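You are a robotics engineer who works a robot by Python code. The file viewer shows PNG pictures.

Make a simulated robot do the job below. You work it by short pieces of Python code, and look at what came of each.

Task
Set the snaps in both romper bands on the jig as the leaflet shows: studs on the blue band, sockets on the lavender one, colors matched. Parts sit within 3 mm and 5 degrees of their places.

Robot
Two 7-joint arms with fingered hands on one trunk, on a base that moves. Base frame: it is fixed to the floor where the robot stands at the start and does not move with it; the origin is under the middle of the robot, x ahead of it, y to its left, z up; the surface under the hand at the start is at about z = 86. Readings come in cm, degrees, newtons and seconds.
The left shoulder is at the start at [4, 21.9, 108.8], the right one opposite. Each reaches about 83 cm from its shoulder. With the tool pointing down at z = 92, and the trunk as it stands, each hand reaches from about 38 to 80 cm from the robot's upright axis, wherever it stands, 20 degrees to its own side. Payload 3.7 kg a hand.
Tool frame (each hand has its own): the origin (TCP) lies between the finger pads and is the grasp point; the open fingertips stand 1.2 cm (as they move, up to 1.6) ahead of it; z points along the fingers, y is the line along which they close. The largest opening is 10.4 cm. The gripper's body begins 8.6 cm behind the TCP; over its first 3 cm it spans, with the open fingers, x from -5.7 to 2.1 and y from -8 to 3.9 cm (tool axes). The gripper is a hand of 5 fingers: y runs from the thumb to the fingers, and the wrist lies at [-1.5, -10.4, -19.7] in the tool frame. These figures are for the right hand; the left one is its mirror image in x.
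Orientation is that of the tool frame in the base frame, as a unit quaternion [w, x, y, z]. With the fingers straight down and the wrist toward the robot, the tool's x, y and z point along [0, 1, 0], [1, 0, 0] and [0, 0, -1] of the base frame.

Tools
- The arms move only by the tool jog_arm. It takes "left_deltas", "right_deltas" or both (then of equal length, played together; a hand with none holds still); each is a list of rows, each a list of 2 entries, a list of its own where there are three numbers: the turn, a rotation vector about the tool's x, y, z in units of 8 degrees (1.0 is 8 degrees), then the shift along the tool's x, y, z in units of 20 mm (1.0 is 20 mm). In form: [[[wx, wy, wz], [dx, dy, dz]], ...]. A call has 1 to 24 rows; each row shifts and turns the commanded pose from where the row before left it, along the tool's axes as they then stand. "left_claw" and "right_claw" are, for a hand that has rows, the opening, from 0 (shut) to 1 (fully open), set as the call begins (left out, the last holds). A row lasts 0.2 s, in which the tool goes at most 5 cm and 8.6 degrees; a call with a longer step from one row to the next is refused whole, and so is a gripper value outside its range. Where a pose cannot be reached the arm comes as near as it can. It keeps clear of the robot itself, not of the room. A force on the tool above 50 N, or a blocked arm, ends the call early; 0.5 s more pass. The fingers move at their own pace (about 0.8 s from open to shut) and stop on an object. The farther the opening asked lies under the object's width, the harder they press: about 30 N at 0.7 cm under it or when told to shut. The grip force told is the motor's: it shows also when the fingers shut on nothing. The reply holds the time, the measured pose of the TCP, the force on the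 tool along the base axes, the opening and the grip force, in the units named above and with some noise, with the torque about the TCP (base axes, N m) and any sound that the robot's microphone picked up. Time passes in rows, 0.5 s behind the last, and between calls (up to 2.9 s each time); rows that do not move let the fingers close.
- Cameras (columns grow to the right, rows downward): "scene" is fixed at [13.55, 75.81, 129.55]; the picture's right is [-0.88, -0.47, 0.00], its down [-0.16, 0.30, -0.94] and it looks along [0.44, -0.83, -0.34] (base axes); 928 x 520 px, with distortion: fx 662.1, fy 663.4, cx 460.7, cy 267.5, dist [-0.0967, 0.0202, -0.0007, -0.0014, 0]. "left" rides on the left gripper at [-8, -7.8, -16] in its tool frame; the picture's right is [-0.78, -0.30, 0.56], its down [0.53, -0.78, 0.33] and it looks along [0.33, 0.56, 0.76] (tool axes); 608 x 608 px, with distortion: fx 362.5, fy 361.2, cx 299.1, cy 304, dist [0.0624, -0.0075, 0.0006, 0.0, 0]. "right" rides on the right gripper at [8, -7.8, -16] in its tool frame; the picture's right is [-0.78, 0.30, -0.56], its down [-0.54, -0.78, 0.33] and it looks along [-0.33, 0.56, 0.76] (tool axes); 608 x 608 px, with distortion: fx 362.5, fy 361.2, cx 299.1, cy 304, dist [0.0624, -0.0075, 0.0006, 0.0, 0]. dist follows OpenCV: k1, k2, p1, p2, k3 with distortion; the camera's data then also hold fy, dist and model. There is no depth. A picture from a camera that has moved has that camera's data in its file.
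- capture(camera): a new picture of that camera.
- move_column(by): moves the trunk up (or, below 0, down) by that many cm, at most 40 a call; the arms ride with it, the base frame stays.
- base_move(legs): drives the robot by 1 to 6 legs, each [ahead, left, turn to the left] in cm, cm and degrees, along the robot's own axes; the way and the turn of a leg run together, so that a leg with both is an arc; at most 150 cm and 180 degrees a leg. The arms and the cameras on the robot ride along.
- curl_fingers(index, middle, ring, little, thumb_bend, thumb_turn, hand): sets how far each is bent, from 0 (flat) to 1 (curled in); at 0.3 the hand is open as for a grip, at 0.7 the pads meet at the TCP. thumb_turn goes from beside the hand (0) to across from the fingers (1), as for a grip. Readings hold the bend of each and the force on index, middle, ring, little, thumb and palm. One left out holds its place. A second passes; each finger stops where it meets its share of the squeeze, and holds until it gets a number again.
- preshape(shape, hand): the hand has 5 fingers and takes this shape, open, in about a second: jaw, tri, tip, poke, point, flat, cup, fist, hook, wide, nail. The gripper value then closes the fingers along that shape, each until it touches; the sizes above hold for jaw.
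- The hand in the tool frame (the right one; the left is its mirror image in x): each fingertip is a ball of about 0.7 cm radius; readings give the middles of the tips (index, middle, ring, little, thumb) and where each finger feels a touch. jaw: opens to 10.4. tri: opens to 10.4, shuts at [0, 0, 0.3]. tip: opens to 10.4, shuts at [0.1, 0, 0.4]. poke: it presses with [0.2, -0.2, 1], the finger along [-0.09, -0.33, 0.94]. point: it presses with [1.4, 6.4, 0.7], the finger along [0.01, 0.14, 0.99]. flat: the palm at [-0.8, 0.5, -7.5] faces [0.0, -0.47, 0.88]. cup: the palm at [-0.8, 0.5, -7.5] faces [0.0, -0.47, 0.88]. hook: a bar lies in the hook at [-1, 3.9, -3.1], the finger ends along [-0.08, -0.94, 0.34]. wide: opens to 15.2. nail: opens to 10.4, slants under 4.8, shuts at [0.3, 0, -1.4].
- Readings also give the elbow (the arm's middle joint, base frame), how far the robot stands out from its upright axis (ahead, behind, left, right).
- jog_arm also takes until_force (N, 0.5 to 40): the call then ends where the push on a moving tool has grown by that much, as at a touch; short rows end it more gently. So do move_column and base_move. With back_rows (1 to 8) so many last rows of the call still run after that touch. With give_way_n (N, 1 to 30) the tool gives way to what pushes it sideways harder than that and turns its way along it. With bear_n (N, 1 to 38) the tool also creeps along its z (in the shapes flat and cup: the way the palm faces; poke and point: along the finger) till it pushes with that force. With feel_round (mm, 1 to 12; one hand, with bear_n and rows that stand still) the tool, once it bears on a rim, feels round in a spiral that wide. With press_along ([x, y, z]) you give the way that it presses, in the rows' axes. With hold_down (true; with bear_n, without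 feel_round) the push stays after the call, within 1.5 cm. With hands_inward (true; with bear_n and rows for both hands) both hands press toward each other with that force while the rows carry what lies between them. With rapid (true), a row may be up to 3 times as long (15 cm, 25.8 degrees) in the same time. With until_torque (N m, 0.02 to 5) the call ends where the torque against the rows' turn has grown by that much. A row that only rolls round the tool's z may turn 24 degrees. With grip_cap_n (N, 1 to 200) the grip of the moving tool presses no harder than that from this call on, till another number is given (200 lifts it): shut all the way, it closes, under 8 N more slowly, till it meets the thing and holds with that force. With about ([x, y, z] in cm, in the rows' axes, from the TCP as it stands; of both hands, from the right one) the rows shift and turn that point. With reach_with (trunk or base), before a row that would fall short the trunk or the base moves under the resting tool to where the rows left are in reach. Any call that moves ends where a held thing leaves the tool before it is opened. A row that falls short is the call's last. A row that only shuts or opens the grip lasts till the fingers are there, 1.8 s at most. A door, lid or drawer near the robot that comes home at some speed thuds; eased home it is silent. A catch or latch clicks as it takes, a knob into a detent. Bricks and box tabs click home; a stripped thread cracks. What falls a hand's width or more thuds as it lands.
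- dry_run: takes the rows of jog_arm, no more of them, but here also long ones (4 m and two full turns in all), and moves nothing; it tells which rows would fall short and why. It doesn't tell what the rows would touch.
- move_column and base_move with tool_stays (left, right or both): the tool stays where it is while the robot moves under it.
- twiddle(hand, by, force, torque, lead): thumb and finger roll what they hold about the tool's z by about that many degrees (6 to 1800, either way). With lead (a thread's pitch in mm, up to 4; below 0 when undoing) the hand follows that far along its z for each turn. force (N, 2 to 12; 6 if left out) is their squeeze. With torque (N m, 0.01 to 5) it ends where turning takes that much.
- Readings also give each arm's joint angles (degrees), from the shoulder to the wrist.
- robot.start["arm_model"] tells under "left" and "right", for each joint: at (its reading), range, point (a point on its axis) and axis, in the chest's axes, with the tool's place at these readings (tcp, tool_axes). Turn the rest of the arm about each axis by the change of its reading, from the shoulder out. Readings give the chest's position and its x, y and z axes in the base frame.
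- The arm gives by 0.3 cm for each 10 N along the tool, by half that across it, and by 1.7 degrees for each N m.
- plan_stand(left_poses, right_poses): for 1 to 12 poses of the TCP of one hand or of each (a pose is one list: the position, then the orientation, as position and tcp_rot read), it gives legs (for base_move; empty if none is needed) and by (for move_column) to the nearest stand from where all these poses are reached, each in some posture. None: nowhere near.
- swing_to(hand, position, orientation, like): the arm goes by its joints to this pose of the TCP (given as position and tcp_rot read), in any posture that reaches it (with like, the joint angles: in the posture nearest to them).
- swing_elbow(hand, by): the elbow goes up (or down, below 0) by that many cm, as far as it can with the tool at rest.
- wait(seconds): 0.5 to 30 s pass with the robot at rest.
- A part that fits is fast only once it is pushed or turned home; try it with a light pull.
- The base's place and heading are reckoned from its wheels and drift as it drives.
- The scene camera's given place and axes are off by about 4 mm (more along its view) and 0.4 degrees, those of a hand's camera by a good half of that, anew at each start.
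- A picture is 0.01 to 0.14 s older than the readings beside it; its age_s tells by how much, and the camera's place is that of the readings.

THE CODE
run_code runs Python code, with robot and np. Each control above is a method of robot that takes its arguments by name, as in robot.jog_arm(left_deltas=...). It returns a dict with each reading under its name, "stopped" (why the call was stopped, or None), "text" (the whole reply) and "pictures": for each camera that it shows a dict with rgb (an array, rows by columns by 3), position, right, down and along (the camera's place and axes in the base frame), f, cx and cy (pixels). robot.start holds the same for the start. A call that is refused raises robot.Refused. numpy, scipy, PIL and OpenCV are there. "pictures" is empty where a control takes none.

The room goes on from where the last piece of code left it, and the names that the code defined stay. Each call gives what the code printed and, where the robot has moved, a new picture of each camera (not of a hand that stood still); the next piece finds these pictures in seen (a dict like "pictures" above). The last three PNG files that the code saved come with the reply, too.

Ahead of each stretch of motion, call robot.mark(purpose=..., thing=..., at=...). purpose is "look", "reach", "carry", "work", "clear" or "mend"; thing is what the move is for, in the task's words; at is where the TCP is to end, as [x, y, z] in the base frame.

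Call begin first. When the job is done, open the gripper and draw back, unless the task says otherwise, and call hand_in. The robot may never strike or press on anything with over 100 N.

Request:
begin()

```text
The code runs in /workdir/runs/start0.
t: 0.0
left_position: [42.25, 28.56, 118.59]
left_tcp_rot: [-0.001, 0.707, 0.707, -0.001]
left_wrist_force: [0.7, 0.1, -0.7]
left_moment: [-0.02, -0.01, -0.02]
left_opening: 10.39
left_finger_force: 0.0
left_shape: jaw
left_bend: [0.3, 0.3, 0.3, 0.3, 0.3, 0.97]
left_finger forces: [0.0, 0.1, 0.1, 0.1, 0.0, 0.0]
left_fingertips: [[-0.54, 5.8, 0.33], [1.22, 5.86, 0.38], [2.8, 6.0, -0.01], [4.16, 5.72, -1.9], [0.0, -5.92, 0.11]]
left_joint angles: [-3.6, 133.4, 33.6, 102.7, 119.1, -69.8, 34.4]
left_elbow: [6.93, 44.3, 131.24]
right_position: [54.84, -13.85, 117.36]
right_tcp_rot: [0.0, 0.707, 0.707, 0.0]
right_wrist_force: [-0.4, -0.2, 0.5]
right_moment: [-0.03, -0.03, 0.03]
right_opening: 10.35
right_finger_force: 0.1
right_shape: jaw
right_bend: [0.3, 0.3, 0.3, 0.3, 0.3, 0.97]
right_finger forces: [0.0, 0.1, 0.1, 0.0, 0.0, 0.0]
right_fingertips: [[0.67, 5.79, 0.24], [-1.15, 5.9, 0.34], [-2.82, 6.0, -0.01], [-4.26, 5.7, -1.83], [0.1, -5.84, 0.17]]
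right_joint angles: [107.0, 25.7, -59.3, 78.7, -112.8, 106.5, -135.2]
right_elbow: [31.87, -34.21, 118.17]
trunk travel left (down, up): [-32.5, 14.6]
robot x, y, heading: [-0.15, 0.01, 0.2]
stands out: [62.5, 38.7, 52.3, 41.9]
chest position: [0.13, -0.0, 108.74]
chest axes: [[1.0, 0.0, -0.0014], [0.0, 1.0, -0.0007], [0.0014, 0.0007, 1.0]]
at 0 s; pictures: scene, right, left
```

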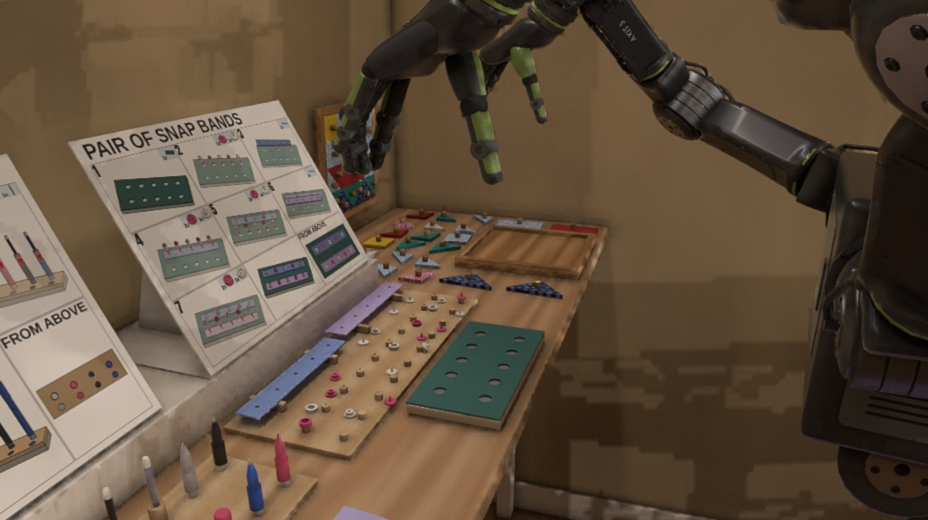

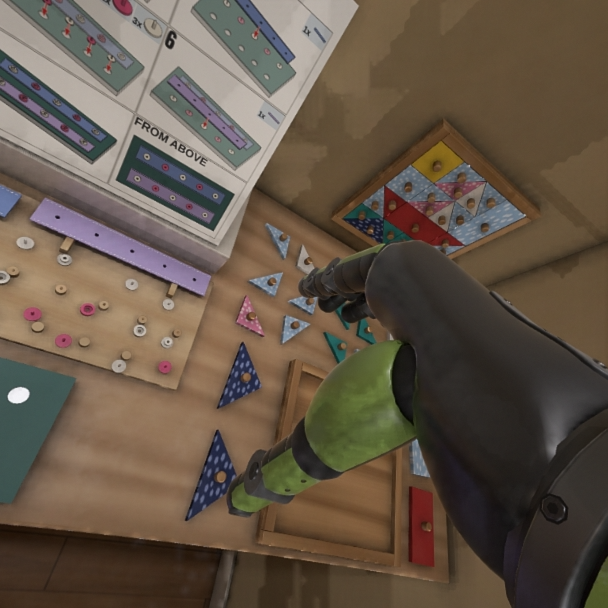

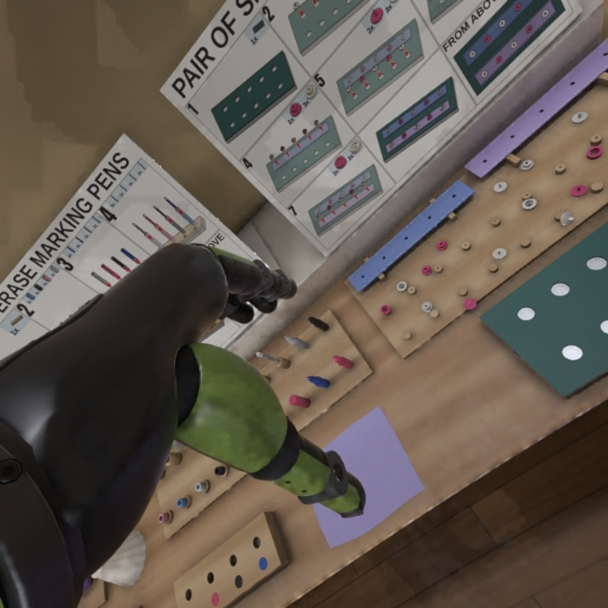

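```python
import numpy as np, cv2, os
from PIL import Image
S=robot.start
print(S.keys())
P=S['pictures']
for k,v in P.items():
    print(k,{a:(b if a!='rgb' else b.shape) for a,b in v.items()})
def crop(p,x0,y0,x1,y1,s,name,interp=cv2.INTER_CUBIC):
    im=p['rgb'] if isinstance(p,dict) else p
    c=im[y0:y1,x0:x1]
    c=cv2.resize(c,None,fx=s,fy=s,interpolation=interp)
    Image.fromarray(c).save(name)
crop(P['scene'],60,90,390,390,4,'a.png')
crop(P['left'],150,0,608,270,3,'b.png')
crop(P['right'],0,0,370,270,3.5,'c.png')
print(S['arm_model'])
print(os.getcwd())
```

```text
dict_keys(['stopped', 'text', 't', 'left_position', 'left_tcp_rot', 'left_wrist_force', 'left_moment', 'left_opening', 'left_finger_force', 'left_shape', 'left_bend', 'left_finger forces', 'left_fingertips', 'left_joint angles', 'left_elbow', 'right_position', 'right_tcp_rot', 'right_wrist_force', 'right_moment', 'right_opening', 'right_finger_force', 'right_shape', 'right_bend', 'right_finger forces', 'right_fingertips', 'right_joint angles', 'right_elbow', 'trunk travel left (down, up)', 'robot x, y, heading', 'stands out', 'chest position', 'chest axes', 'pictures', 'arm_model'])
scene {'position': array([ 13.55,  75.81, 129.55]), 'right': array([-0.883 , -0.4693,  0.    ]), 'down': array([-0.1587,  0.2986, -0.9411]), 'along': array([ 0.4416, -0.831 , -0.3382]), 'f': 662.1, 'cx': 460.7, 'cy': 267.5, 'fy': 663.4, 'dist': array([-0.0967,  0.0202, -0.0007, -0.0014,  0.    ]), 'model': 'radial', 'age_s': 0.05, 'rgb': (520, 928, 3)}
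right {'position': array([ 47.1 ,  -5.9 , 133.35]), 'right': array([ 0.2983, -0.7757,  0.5561]), 'down': array([-0.7774, -0.5355, -0.3299]), 'along': array([ 0.5538, -0.3339, -0.7628]), 'f': 362.5, 'cx': 299.1, 'cy': 304.0, 'fy': 361.2, 'dist': array([ 0.0624, -0.0075,  0.0006,  0.    ,  0.    ]), 'model': 'radial', 'age_s': 0.023, 'rgb': (608, 608, 3)}
left {'position': array([ 34.67,  20.44, 134.26]), 'right': array([-0.2961, -0.7769, -0.5556]), 'down': array([-0.7773,  0.534 , -0.3325]), 'along': array([ 0.5551,  0.3335, -0.7621]), 'f': 362.5, 'cx': 299.1, 'cy': 304.0, 'fy': 361.2, 'dist': array([ 0.0624, -0.0075,  0.0006,  0.    ,  0.    ]), 'model': 'radial', 'age_s': 0.033, 'rgb': (608, 608, 3)}
{'left': {'at': [-3.63, 133.38, 33.61, 102.69, 119.09, -69.76, 34.44], 'range': [[-66.0, 170.0], [-23.0, 147.0], [-147.0, 147.0], [2.0, 144.0], [-164.0, 164.0], [-115.0, 115.0], [-172.0, 172.0]], 'point': [[3.85, 14.98, 0.08], [3.85, 21.84, 0.08], [4.25, 28.75, 6.61], [6.91, 44.11, 22.54], [15.11, 40.39, 25.82], [31.55, 29.82, 29.61], [34.87, 29.83, 25.22]], 'axis': [[0.0, -1.0, -0.0007], [0.9981, 0.0, -0.0619], [-0.0425, -0.7263, -0.6861], [0.515, 0.5725, -0.638], [-0.8259, 0.5307, -0.1904], [-0.451, -0.8245, -0.3419], [-0.6033, -0.0007, 0.7975]], 'slides': [False, False, False, False, False, False, False], 'tcp': [42.03, 28.34, 9.9], 'tool_axes': [[-0.0001, 1.0, 0.0008], [1.0, 0.0001, 0.0018], [0.0018, 0.0008, -1.0]]}, 'right': {'at': [106.97, 25.71, -59.31, 78.71, -112.75, 106.53, -135.25], 'range': [[-66.0, 170.0], [-23.0, 147.0], [-147.0, 147.0], [2.0, 144.0], [-164.0, 164.0], [-115.0, 115.0], [-172.0, 172.0]], 'point': [[3.85, -15.14, 0.05], [3.85, -21.99, 0.05], [12.04, -26.12, 2.56], [31.58, -34.21, 9.61], [36.67, -29.04, 15.88], [44.07, -15.62, 28.58], [47.39, -15.61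, 24.19]], 'axis': [[0.0, -1.0, -0.0007], [0.2932, 0.0007, -0.956], [0.8614, -0.434, 0.2639], [-0.4638, -0.4604, 0.7569], [0.3716, 0.6745, 0.638], [-0.5622, 0.7103, -0.4235], [0.6026, 0.0011, -0.7981]], 'slides': [False, False, False, False, False, False, False], 'tcp': [54.54, -14.09, 8.86], 'tool_axes': [[-0.0005, 1.0, 0.001], [1.0, 0.0005, 0.0009], [0.0009, 0.001, -1.0]]}}
/workdir/runs/start0
at 0 s; pictures: a.png, b.png, c.png
```

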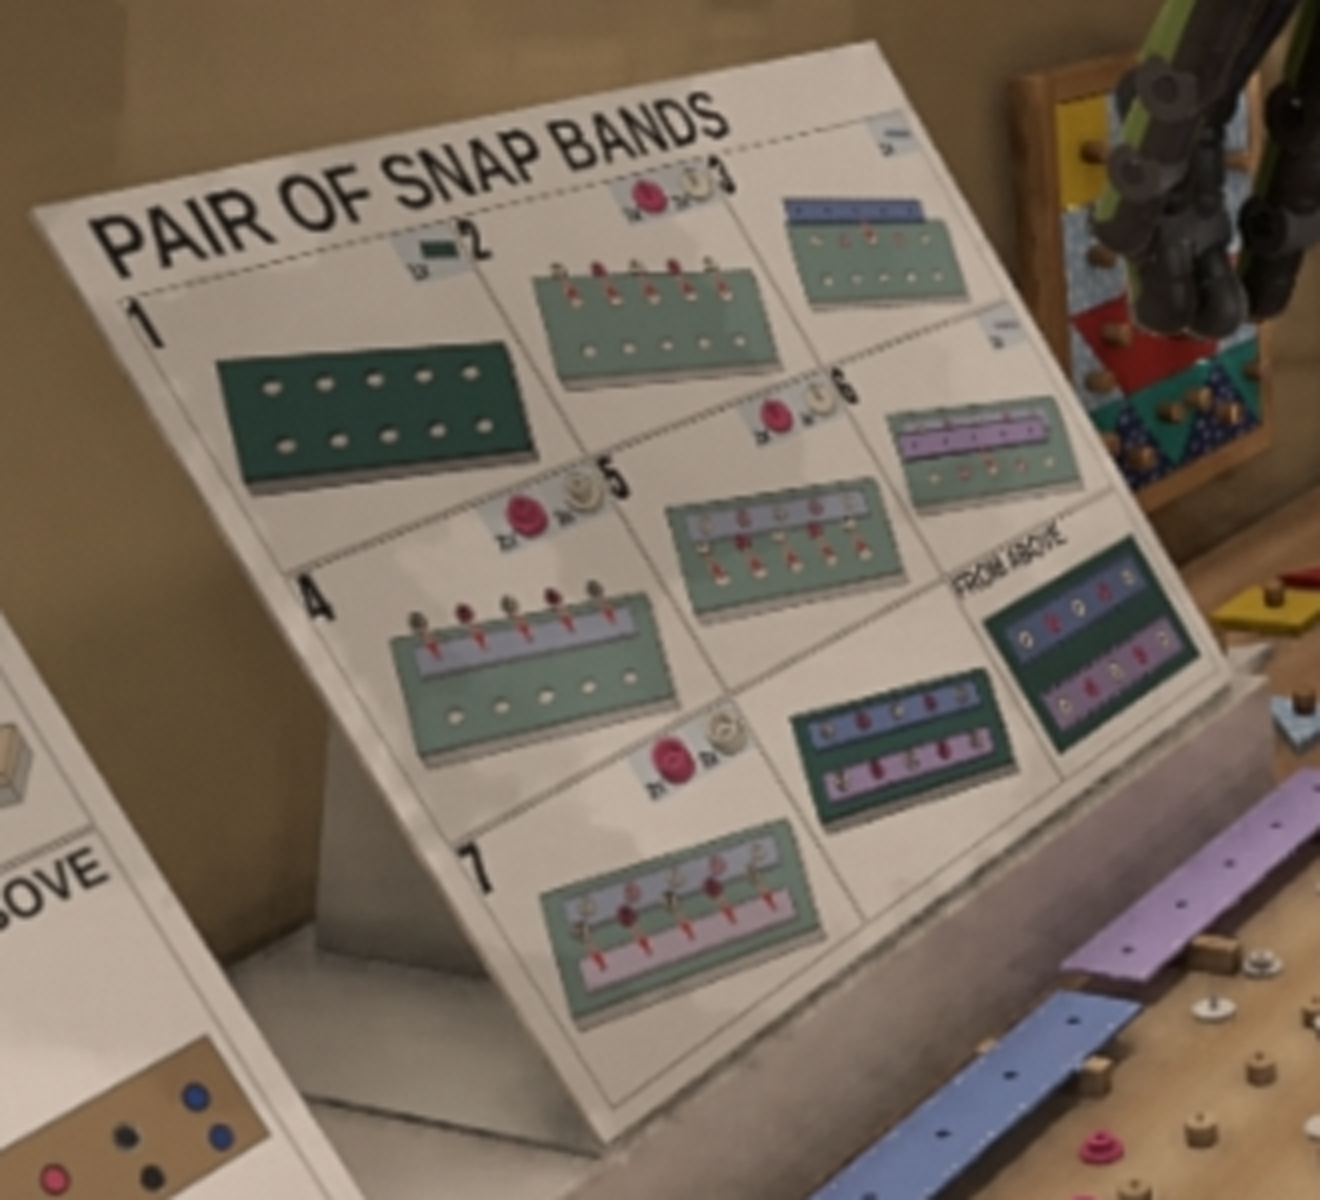

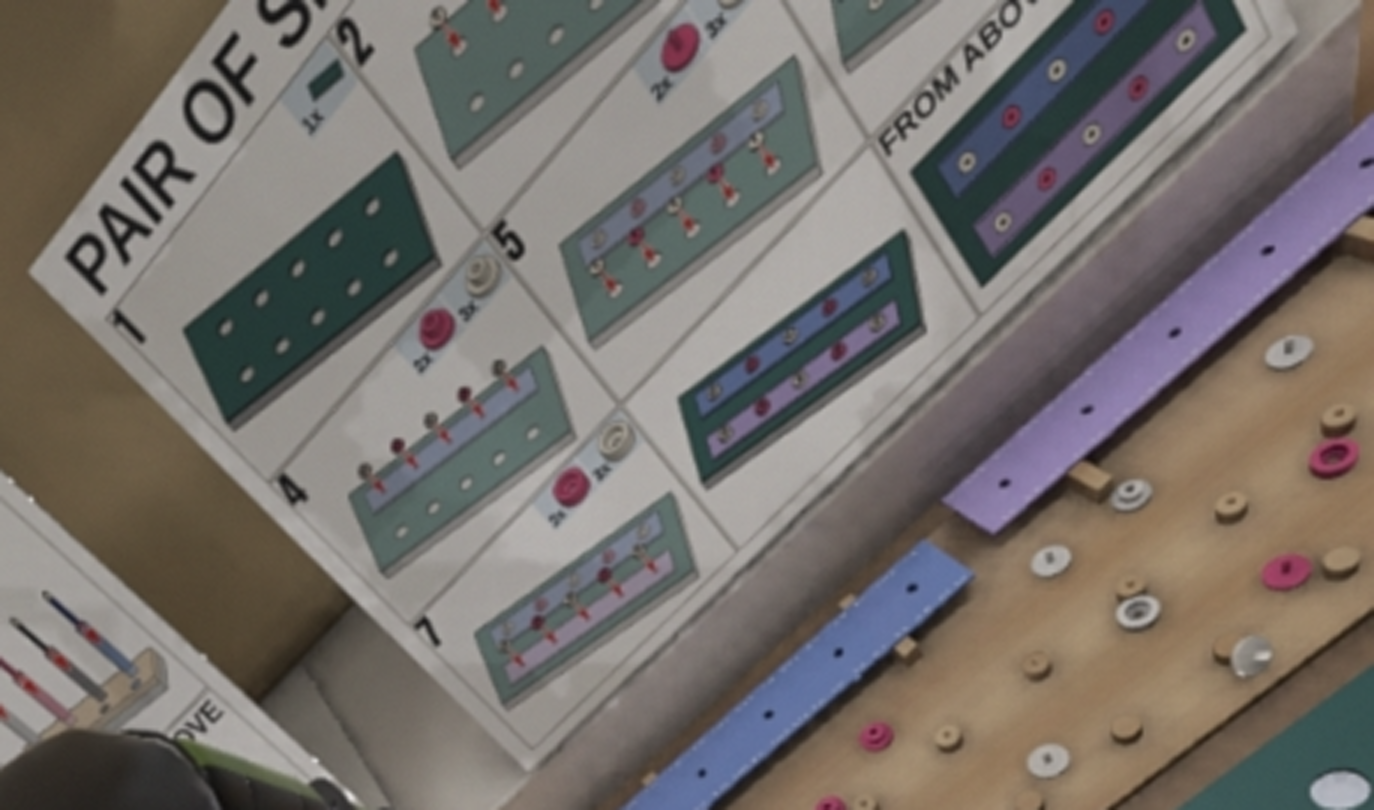

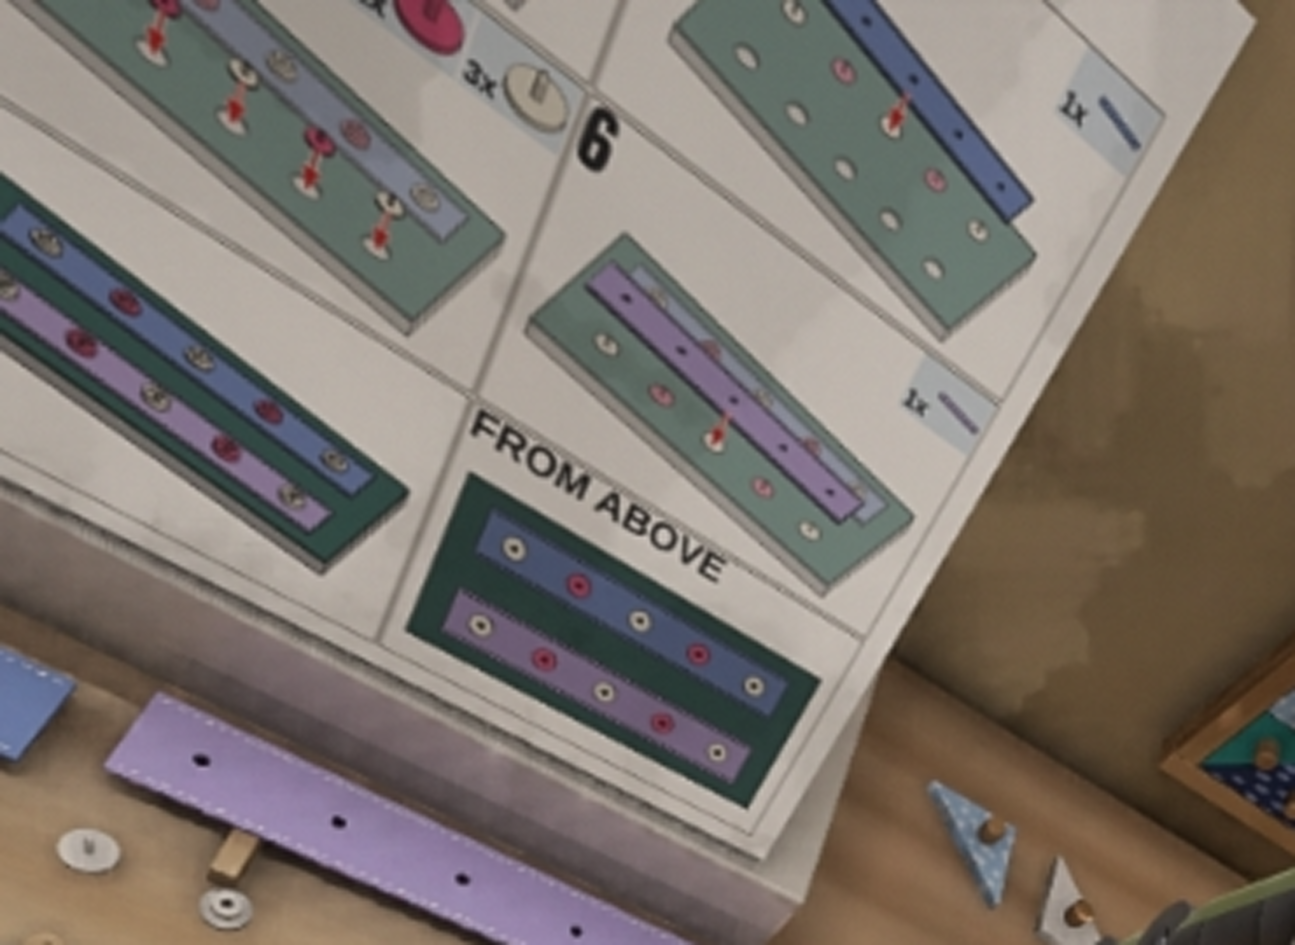

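```python
crop(P['scene'],215,270,565,470,4,'a.png')
crop(P['left'],335,40,608,410,4,'b.png')
crop(P['right'],0,170,250,510,4,'c.png')
```

```text
at 0 s; pictures: a.png, b.png, c.png
```

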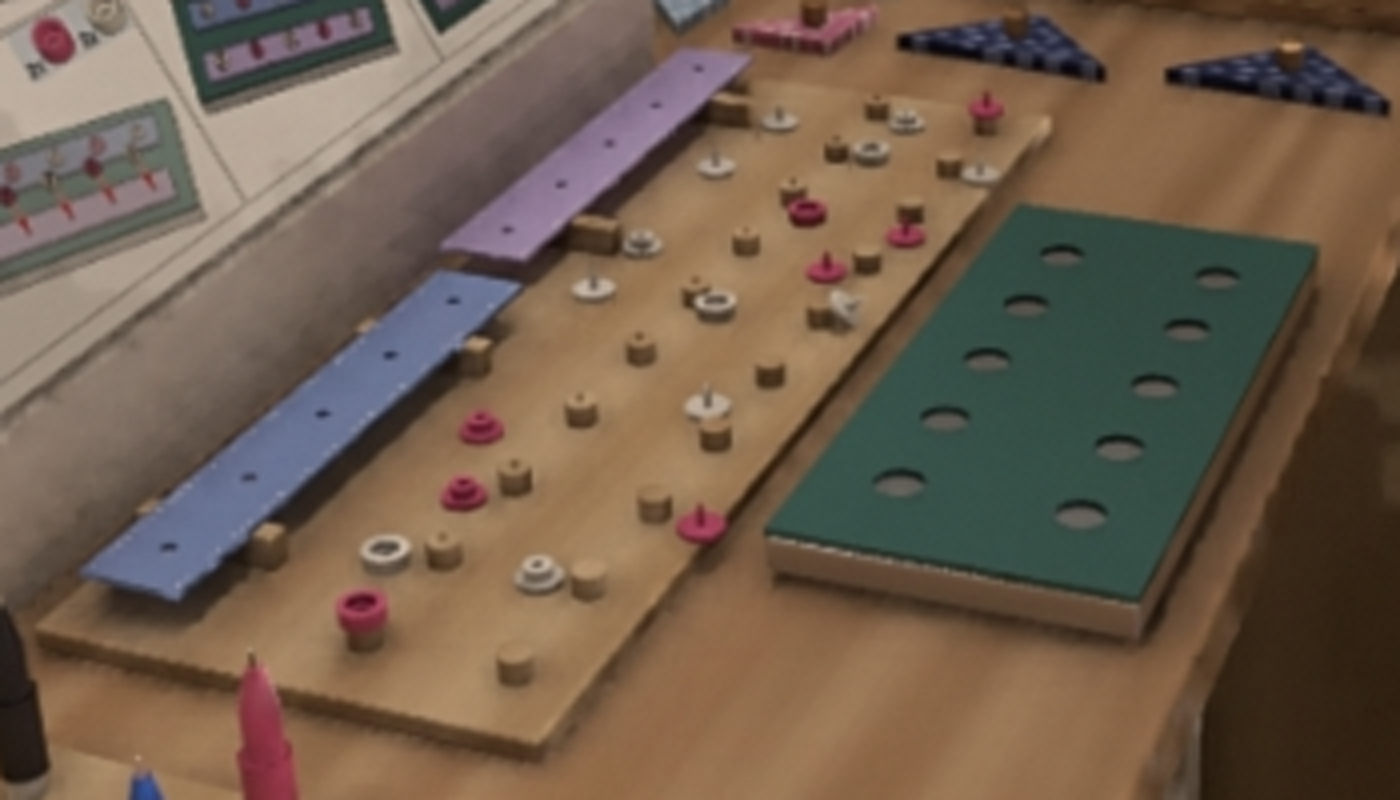

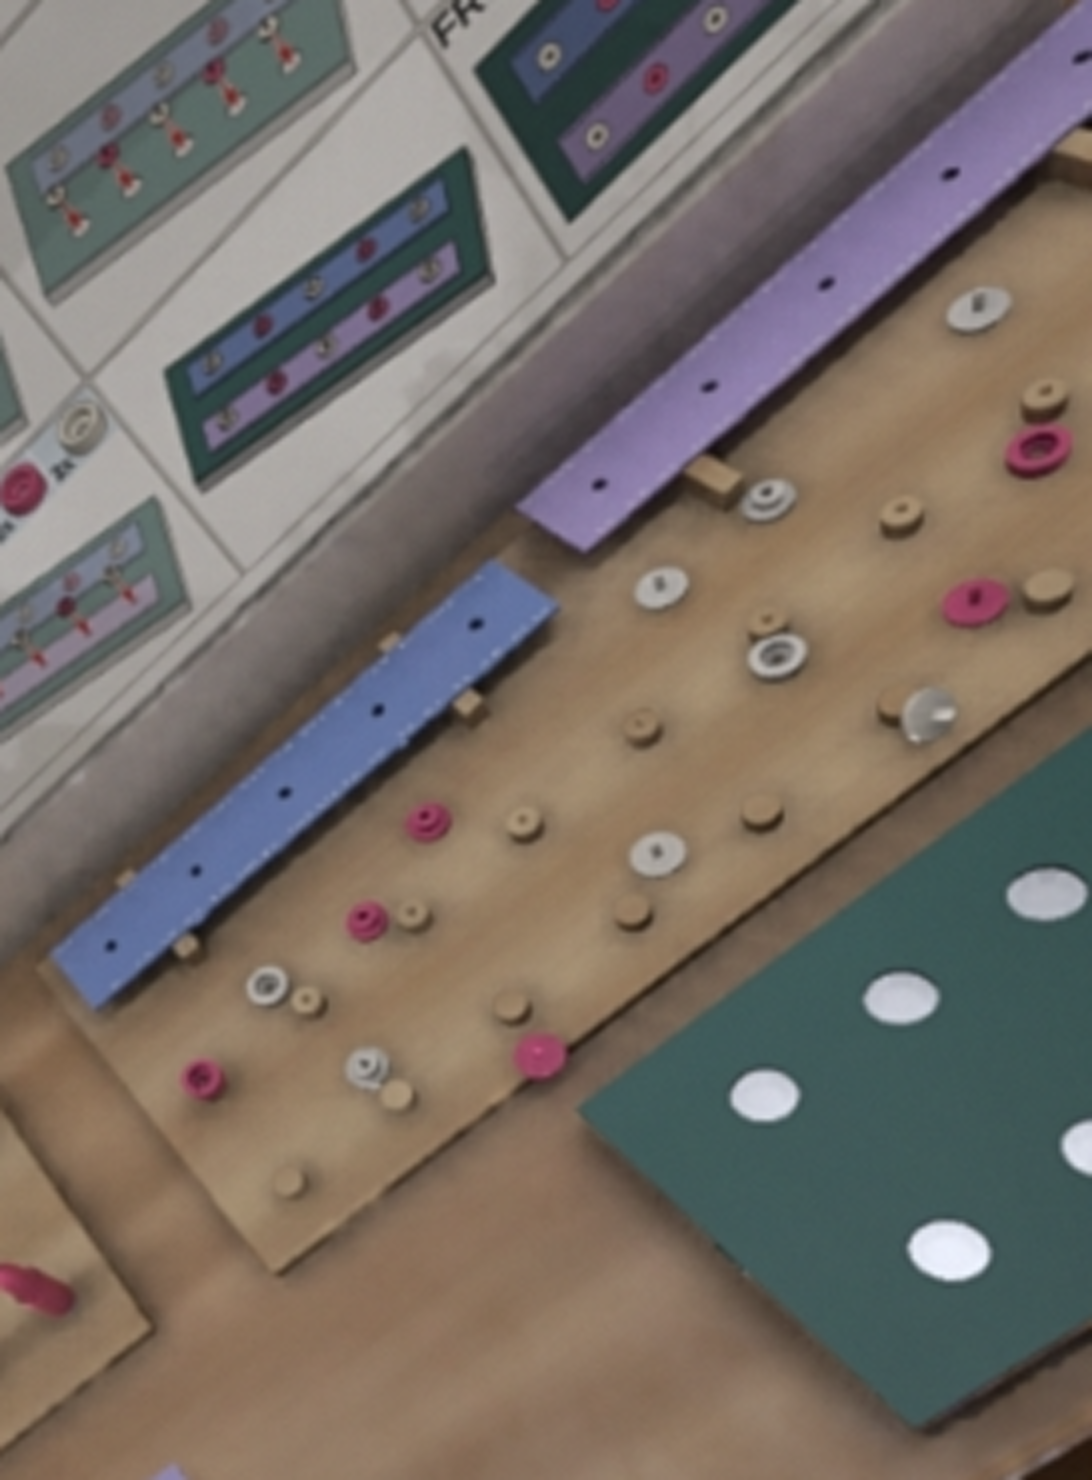

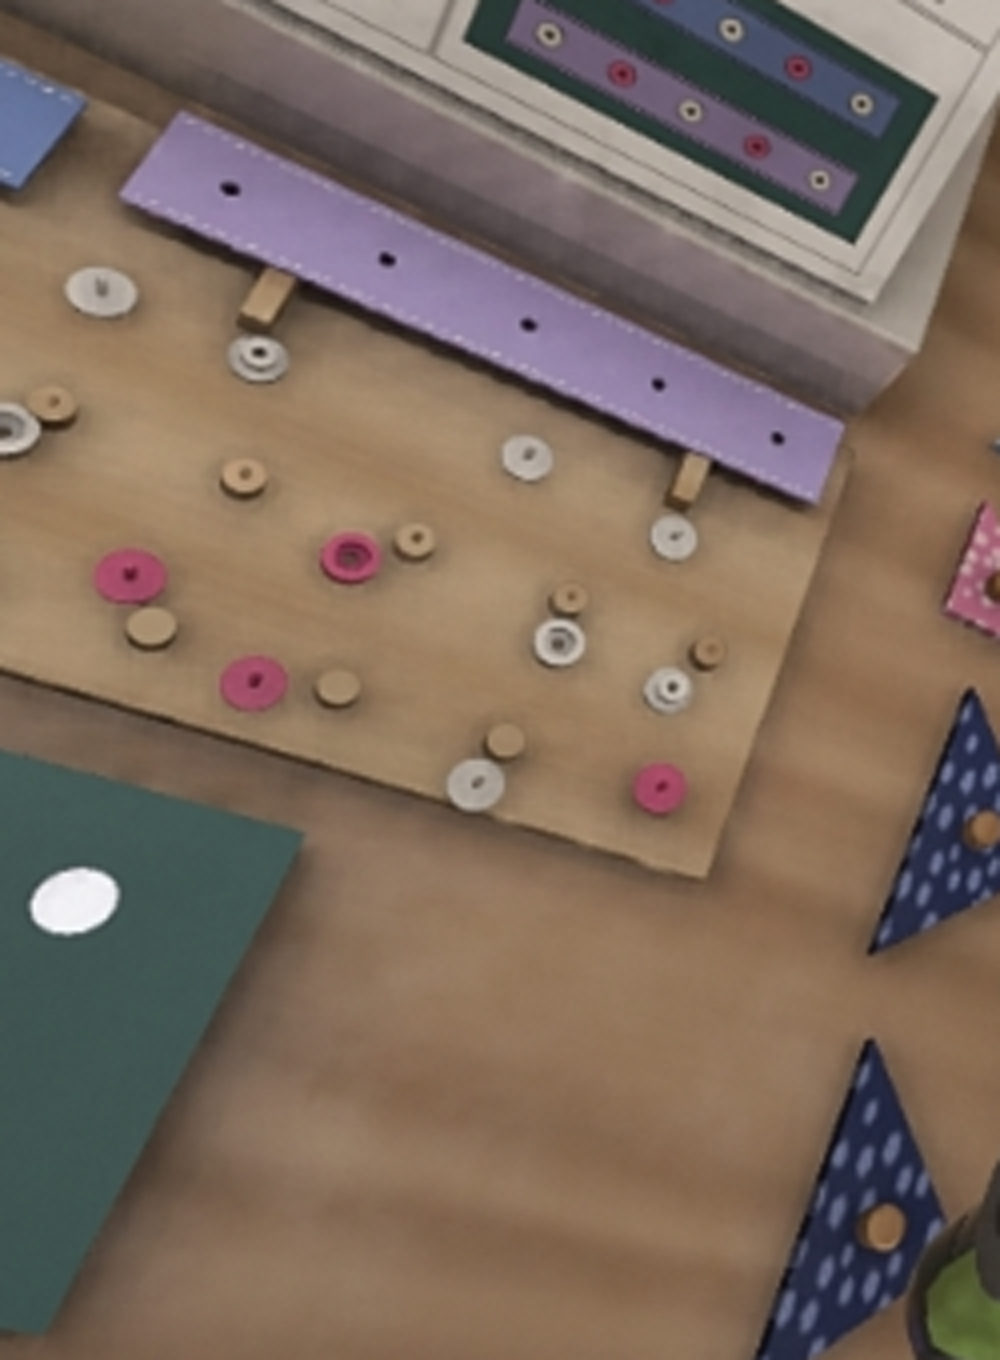

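```python
import pickle
from scipy.spatial.transform import Rotation as Rot
from scipy.optimize import least_squares
def Kof(p): return np.array([[p['f'],0,p['cx']],[0,p['fy'],p['cy']],[0,0,1.]])
def Rof(p):
    M=np.array([p['right'],p['down'],p['along']]).T
    u,s,vt=np.linalg.svd(M); return u@vt
def proj(p,X):
    X=np.atleast_2d(np.array(X,float))
    c=(X-p['position'])@Rof(p)
    x=c[:,0]/c[:,2]; y=c[:,1]/c[:,2]
    k1,k2,p1,p2,k3=p['dist']
    r2=x*x+y*y; d=1+k1*r2+k2*r2*r2+k3*r2**3
    xd=x*d+2*p1*x*y+p2*(r2+2*x*x); yd=y*d+p1*(r2+2*y*y)+2*p2*x*y
    return np.stack([p['f']*xd+p['cx'],p['fy']*yd+p['cy']],1)
def ray(p,uv):
    uv=np.atleast_2d(np.array(uv,float))
    n=cv2.undistortPointsIter(uv.reshape(-1,1,2),Kof(p),np.array(p['dist']),None,None,(cv2.TERM_CRITERIA_COUNT|cv2.TERM_CRITERIA_EPS,50,1e-10)).reshape(-1,2)
    d=np.c_[n,np.ones(len(n))]@Rof(p).T
    return d/np.linalg.norm(d,axis=1,keepdims=True)
def onz(p,uv,z):
    d=ray(p,uv); t=(z-p['position'][2])/d[:,2]
    return p['position']+d*t[:,None]
def tri(obs):
    A=np.zeros((3,3)); b=np.zeros(3)
    for p,uv in obs:
        d=ray(p,uv)[0]; M=np.eye(3)-np.outer(d,d); A+=M; b+=M@p['position']
    X=np.linalg.solve(A,b)
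    return X,[np.round(proj(p,X)[0]-uv,1) for p,uv in obs]
def sc(u,v): return np.array([215+(u+.5)/4-.5,270+(v+.5)/4-.5])
def lc(u,v): return np.array([335+(u+.5)/4-.5,40+(v+.5)/4-.5])
def rc(u,v): return np.array([0+(u+.5)/4-.5,170+(v+.5)/4-.5])
np.set_printoptions(precision=2,suppress=True,linewidth=160)
pts={
'lav1':[(P['scene'],sc(508,230)),(P['left'],lc(599,484)),(P['right'],rc(230,188))],
'lav2':[(P['scene'],sc(561,184)),(P['left'],lc(709,386)),(P['right'],rc(387,259))],
'lav3':[(P['scene'],sc(609,143)),(P['left'],lc(826,284)),(P['right'],rc(529,324))],
'lav4':[(P['scene'],sc(655,105)),(P['left'],lc(950,174)),(P['right'],rc(658,384))],
'lav5':[(P['scene'],sc(698,69)),(P['left'],lc(1081,57)),(P['right'],rc(778,438))],
'bl1':[(P['scene'],sc(168,547)),(P['left'],lc(111,946))],
'bl2':[(P['scene'],sc(249,478)),(P['left'],lc(196,871))],
'bl3':[(P['scene'],sc(323,414)),(P['left'],lc(285,793))],
'bl4':[(P['scene'],sc(390,355)),(P['left'],lc(378,710))],
'bl5':[(P['scene'],sc(453,300)),(P['left'],lc(476,624))],
'jigFL':[(P['scene'],sc(766,533)),(P['left'],lc(579,1110))],
'jigNL':[(P['scene'],sc(1141,603)),(P['left'],lc(918,1427))],
'jigFR':[(P['scene'],sc(1020,204)),(P['right'],rc(304,833))],
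'jigNR':[(P['scene'],sc(1320,245)),(P['right'],rc(47,1333))],
'pF1':[(P['scene'],sc(900,482)),(P['left'],lc(765,1095))],
'pF2':[(P['scene'],sc(945,418)),(P['left'],lc(901,997))],
'pF3':[(P['scene'],sc(987,359)),(P['left'],lc(1047,893))],
'pF5':[(P['scene'],sc(1062,254)),(P['right'],rc(75,901))],
'pN1':[(P['scene'],sc(1081,513)),(P['left'],lc(949,1250))],
'boardNL':[(P['scene'],sc(541,745)),(P['left'],lc(277,1270))],
'boardNR':[(P['scene'],sc(1050,117)),(P['right'],rc(706,876))],
'capW_a':[(P['scene'],sc(593,290)),(P['left'],lc(661,587)),(P['right'],rc(101,292))],
'capW_b':[(P['scene'],sc(715,166)),(P['left'],lc(979,309)),(P['right'],rc(527,458))],
'post':[(P['scene'],sc(746,235)),(P['left'],lc(902,511)),(P['right'],rc(244,474))],
}
for k,o in pts.items():
    print(k,*tri(o))
```

```text
lav1 [70.06  6.92 88.84] [array([-1.8,  0.8]), array([ 3.2, -2.5]), array([-3. , -0.4])]
lav2 [70.7   2.85 88.93] [array([-1.8,  0.8]), array([ 3.7, -2.8]), array([-2.7, -0.4])]
lav3 [71.36 -1.19 88.94] [array([-1.6,  0.9]), array([ 3.9, -3.3]), array([-2.5, -0.4])]
lav4 [71.98 -5.24 88.97] [array([-1.6,  0.8]), array([ 4.5, -3.4]), array([-2.2, -0.5])]
lav5 [72.64 -9.28 89.02] [array([-1.7,  0.7]), array([ 5.2, -3.9]), array([-2. , -0.4])]
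bl1 [65.2  28.94 88.99] [array([-0.5, -0.3]), array([0.4, 0.3])]
bl2 [65.8  24.9  89.07] [array([-0.7, -0.4]), array([0.5, 0.4])]
bl3 [66.38 20.88 89.17] [array([-0.7, -0.4]), array([0.6, 0.4])]
bl4 [67.02 16.86 89.25] [array([-0.7, -0.4]), array([0.6, 0.4])]
bl5 [67.58 12.88 89.39] [array([-0.7, -0.4]), array([0.7, 0.5])]
jigFL [51.2  19.12 88.37] [array([-1.9, -0.6]), array([1.8, 1.2])]
jigNL [40.06 17.18 88.2 ] [array([-2.9, -0.4]), array([3.6, 2.5])]
jigFR [55.29 -5.   88.46] [array([-1.8, -0.4]), array([-0.7,  2.8])]
jigNR [44.1  -6.95 88.34] [array([-2.5,  0. ]), array([-1.5,  4.9])]
pF1 [48.99 15.07 88.61] [array([-2. , -0.6]), array([2.2, 1.4])]
pF2 [49.64 11.07 88.68] [array([-2. , -0.5]), array([2.5, 1.4])]
pF3 [50.27  7.08 88.77] [array([-2. , -0.5]), array([2.9, 1.4])]
pF5 [51.94 -1.86 88.44] [array([-1.8, -0.3]), array([-0.8,  2.8])]
pN1 [43.41 14.14 88.58] [array([-2.5, -0.5]), array([3.2, 2. ])]
boardNL [51.73 29.48 87.25] [array([-1.9, -0.8]), array([1.4, 1.1])]
boardNR [ 58.97 -14.8   87.7 ] [array([-1.8, -0.4]), array([-0.4,  2.6])]
capW_a [65.93  7.51 87.66] [array([-1.9,  0.6]), array([ 3.2, -2. ]), array([-2.9, -0.2])]
capW_b [67.93 -3.41 87.82] [array([-1.7,  0.9]), array([ 4.4, -3.2]), array([-2.3, -0.3])]
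post [63.1   1.94 88.15] [array([-2.2,  0.7]), array([ 4. , -2.5]), array([-2.8,  0.3])]
at 0 s; pictures: none, as the robot has not moved
```

```python
r=robot.capture(camera='right')
print(r.keys()); print(r['text'])
caps={'scene':[], 'left':[], 'right':[]}
for c in caps:
    for i in range(8):
        r=robot.capture(camera=c); p=r['pictures'][c]; caps[c].append(p)
        if c!='scene': print(c,p['position'],np.round(p['along'],4).tolist(),np.round(p['right'],4).tolist(),r.get('t'),r.get(c+'_position'))
print([np.abs(caps[c][0]['rgb'].astype(float)-caps[c][1]['rgb']).mean() for c in caps])
```

```text
dict_keys(['stopped', 'text', 'taken', 'pictures'])
taken
left [ 34.67  20.44 134.26] [0.5551, 0.3335, -0.7621] [-0.2961, -0.7769, -0.5556] None None
left [ 34.67  20.44 134.26] [0.5551, 0.3335, -0.7621] [-0.2961, -0.7769, -0.5556] None None
left [ 34.67  20.44 134.26] [0.5551, 0.3335, -0.7621] [-0.2961, -0.7769, -0.5556] None None
left [ 34.67  20.44 134.26] [0.5551, 0.3335, -0.7621] [-0.2961, -0.7769, -0.5556] None None
left [ 34.67  20.44 134.26] [0.5551, 0.3335, -0.7621] [-0.2961, -0.7769, -0.5556] None None
left [ 34.67  20.44 134.26] [0.5551, 0.3335, -0.7621] [-0.2961, -0.7769, -0.5556] None None
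left [ 34.67  20.44 134.26] [0.5551, 0.3335, -0.7621] [-0.2961, -0.7769, -0.5556] None None
left [ 34.67  20.44 134.26] [0.5551, 0.3335, -0.7621] [-0.2961, -0.7769, -0.5556] None None
right [ 47.1   -5.9  133.35] [0.5538, -0.3339, -0.7628] [0.2983, -0.7757, 0.5561] None None
right [ 47.1   -5.9  133.35] [0.5538, -0.3339, -0.7628] [0.2983, -0.7757, 0.5561] None None
right [ 47.1   -5.9  133.35] [0.5538, -0.3339, -0.7628] [0.2983, -0.7757, 0.5561] None None
right [ 47.1   -5.9  133.35] [0.5538, -0.3339, -0.7628] [0.2983, -0.7757, 0.5561] None None
right [ 47.1   -5.9  133.35] [0.5538, -0.3339, -0.7628] [0.2983, -0.7757, 0.5561] None None
right [ 47.1   -5.9  133.35] [0.5538, -0.3339, -0.7628] [0.2983, -0.7757, 0.5561] None None
right [ 47.1   -5.9  133.35] [0.5538, -0.3339, -0.7628] [0.2983, -0.7757, 0.5561] None None
right [ 47.1   -5.9  133.35] [0.5538, -0.3339, -0.7628] [0.2983, -0.7757, 0.5561] None None
[np.float64(0.7994190705128205), np.float64(1.6994090128693444), np.float64(1.3597681498153278)]
at 0 s; pictures: none, as the robot has not moved
```

```python
def avgpic(lst):
    p=dict(lst[0]); p['rgb']=np.clip(np.mean([q['rgb'].astype(np.float32) for q in lst],0)+.5,0,255).astype(np.uint8); return p
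P0={c:avgpic(caps[c]) for c in caps}
def ortho(p,x0,x1,y0,y1,z,ppc=30,interp=cv2.INTER_CUBIC):
    # picture: up = +x, left = +y
    H=int(round((x1-x0)*ppc)); W=int(round((y1-y0)*ppc))
    xs=x1-(np.arange(H)+.5)/ppc; ys=y1-(np.arange(W)+.5)/ppc
    X,Y=np.meshgrid(xs,ys,indexing='ij')
    uv=proj(p,np.c_[X.ravel(),Y.ravel(),np.full(X.size,z)]).astype(np.float32)
    return cv2.remap(p['rgb'],uv[:,0].reshape(H,W),uv[:,1].reshape(H,W),interp)
def grid(im,x0,x1,y0,y1,ppc,step=5,col=(255,255,0)):
    im=im.copy()
    for x in np.arange(np.ceil(x0/step)*step,x1,step):
        r=int(round((x1-x)*ppc-.5)); cv2.line(im,(0,r),(12,r),col,1); cv2.putText(im,'%g'%x,(14,r+4),0,0.45,col,1)
    for y in np.arange(np.ceil(y0/step)*step,y1,step):
        c=int(round((y1-y)*ppc-.5)); cv2.line(im,(c,0),(c,12),col,1); cv2.putText(im,'%g'%y,(c-8,26),0,0.45,col,1)
    return im
for c,n in zip(['scene','left','right'],'abc'):
    Image.fromarray(grid(ortho(P0[c],36,80,-20,35,87.0,24),36,80,-20,35,24)).save(n+'.png')
```

```text
at 0 s; pictures: a.png, b.png, c.png
```

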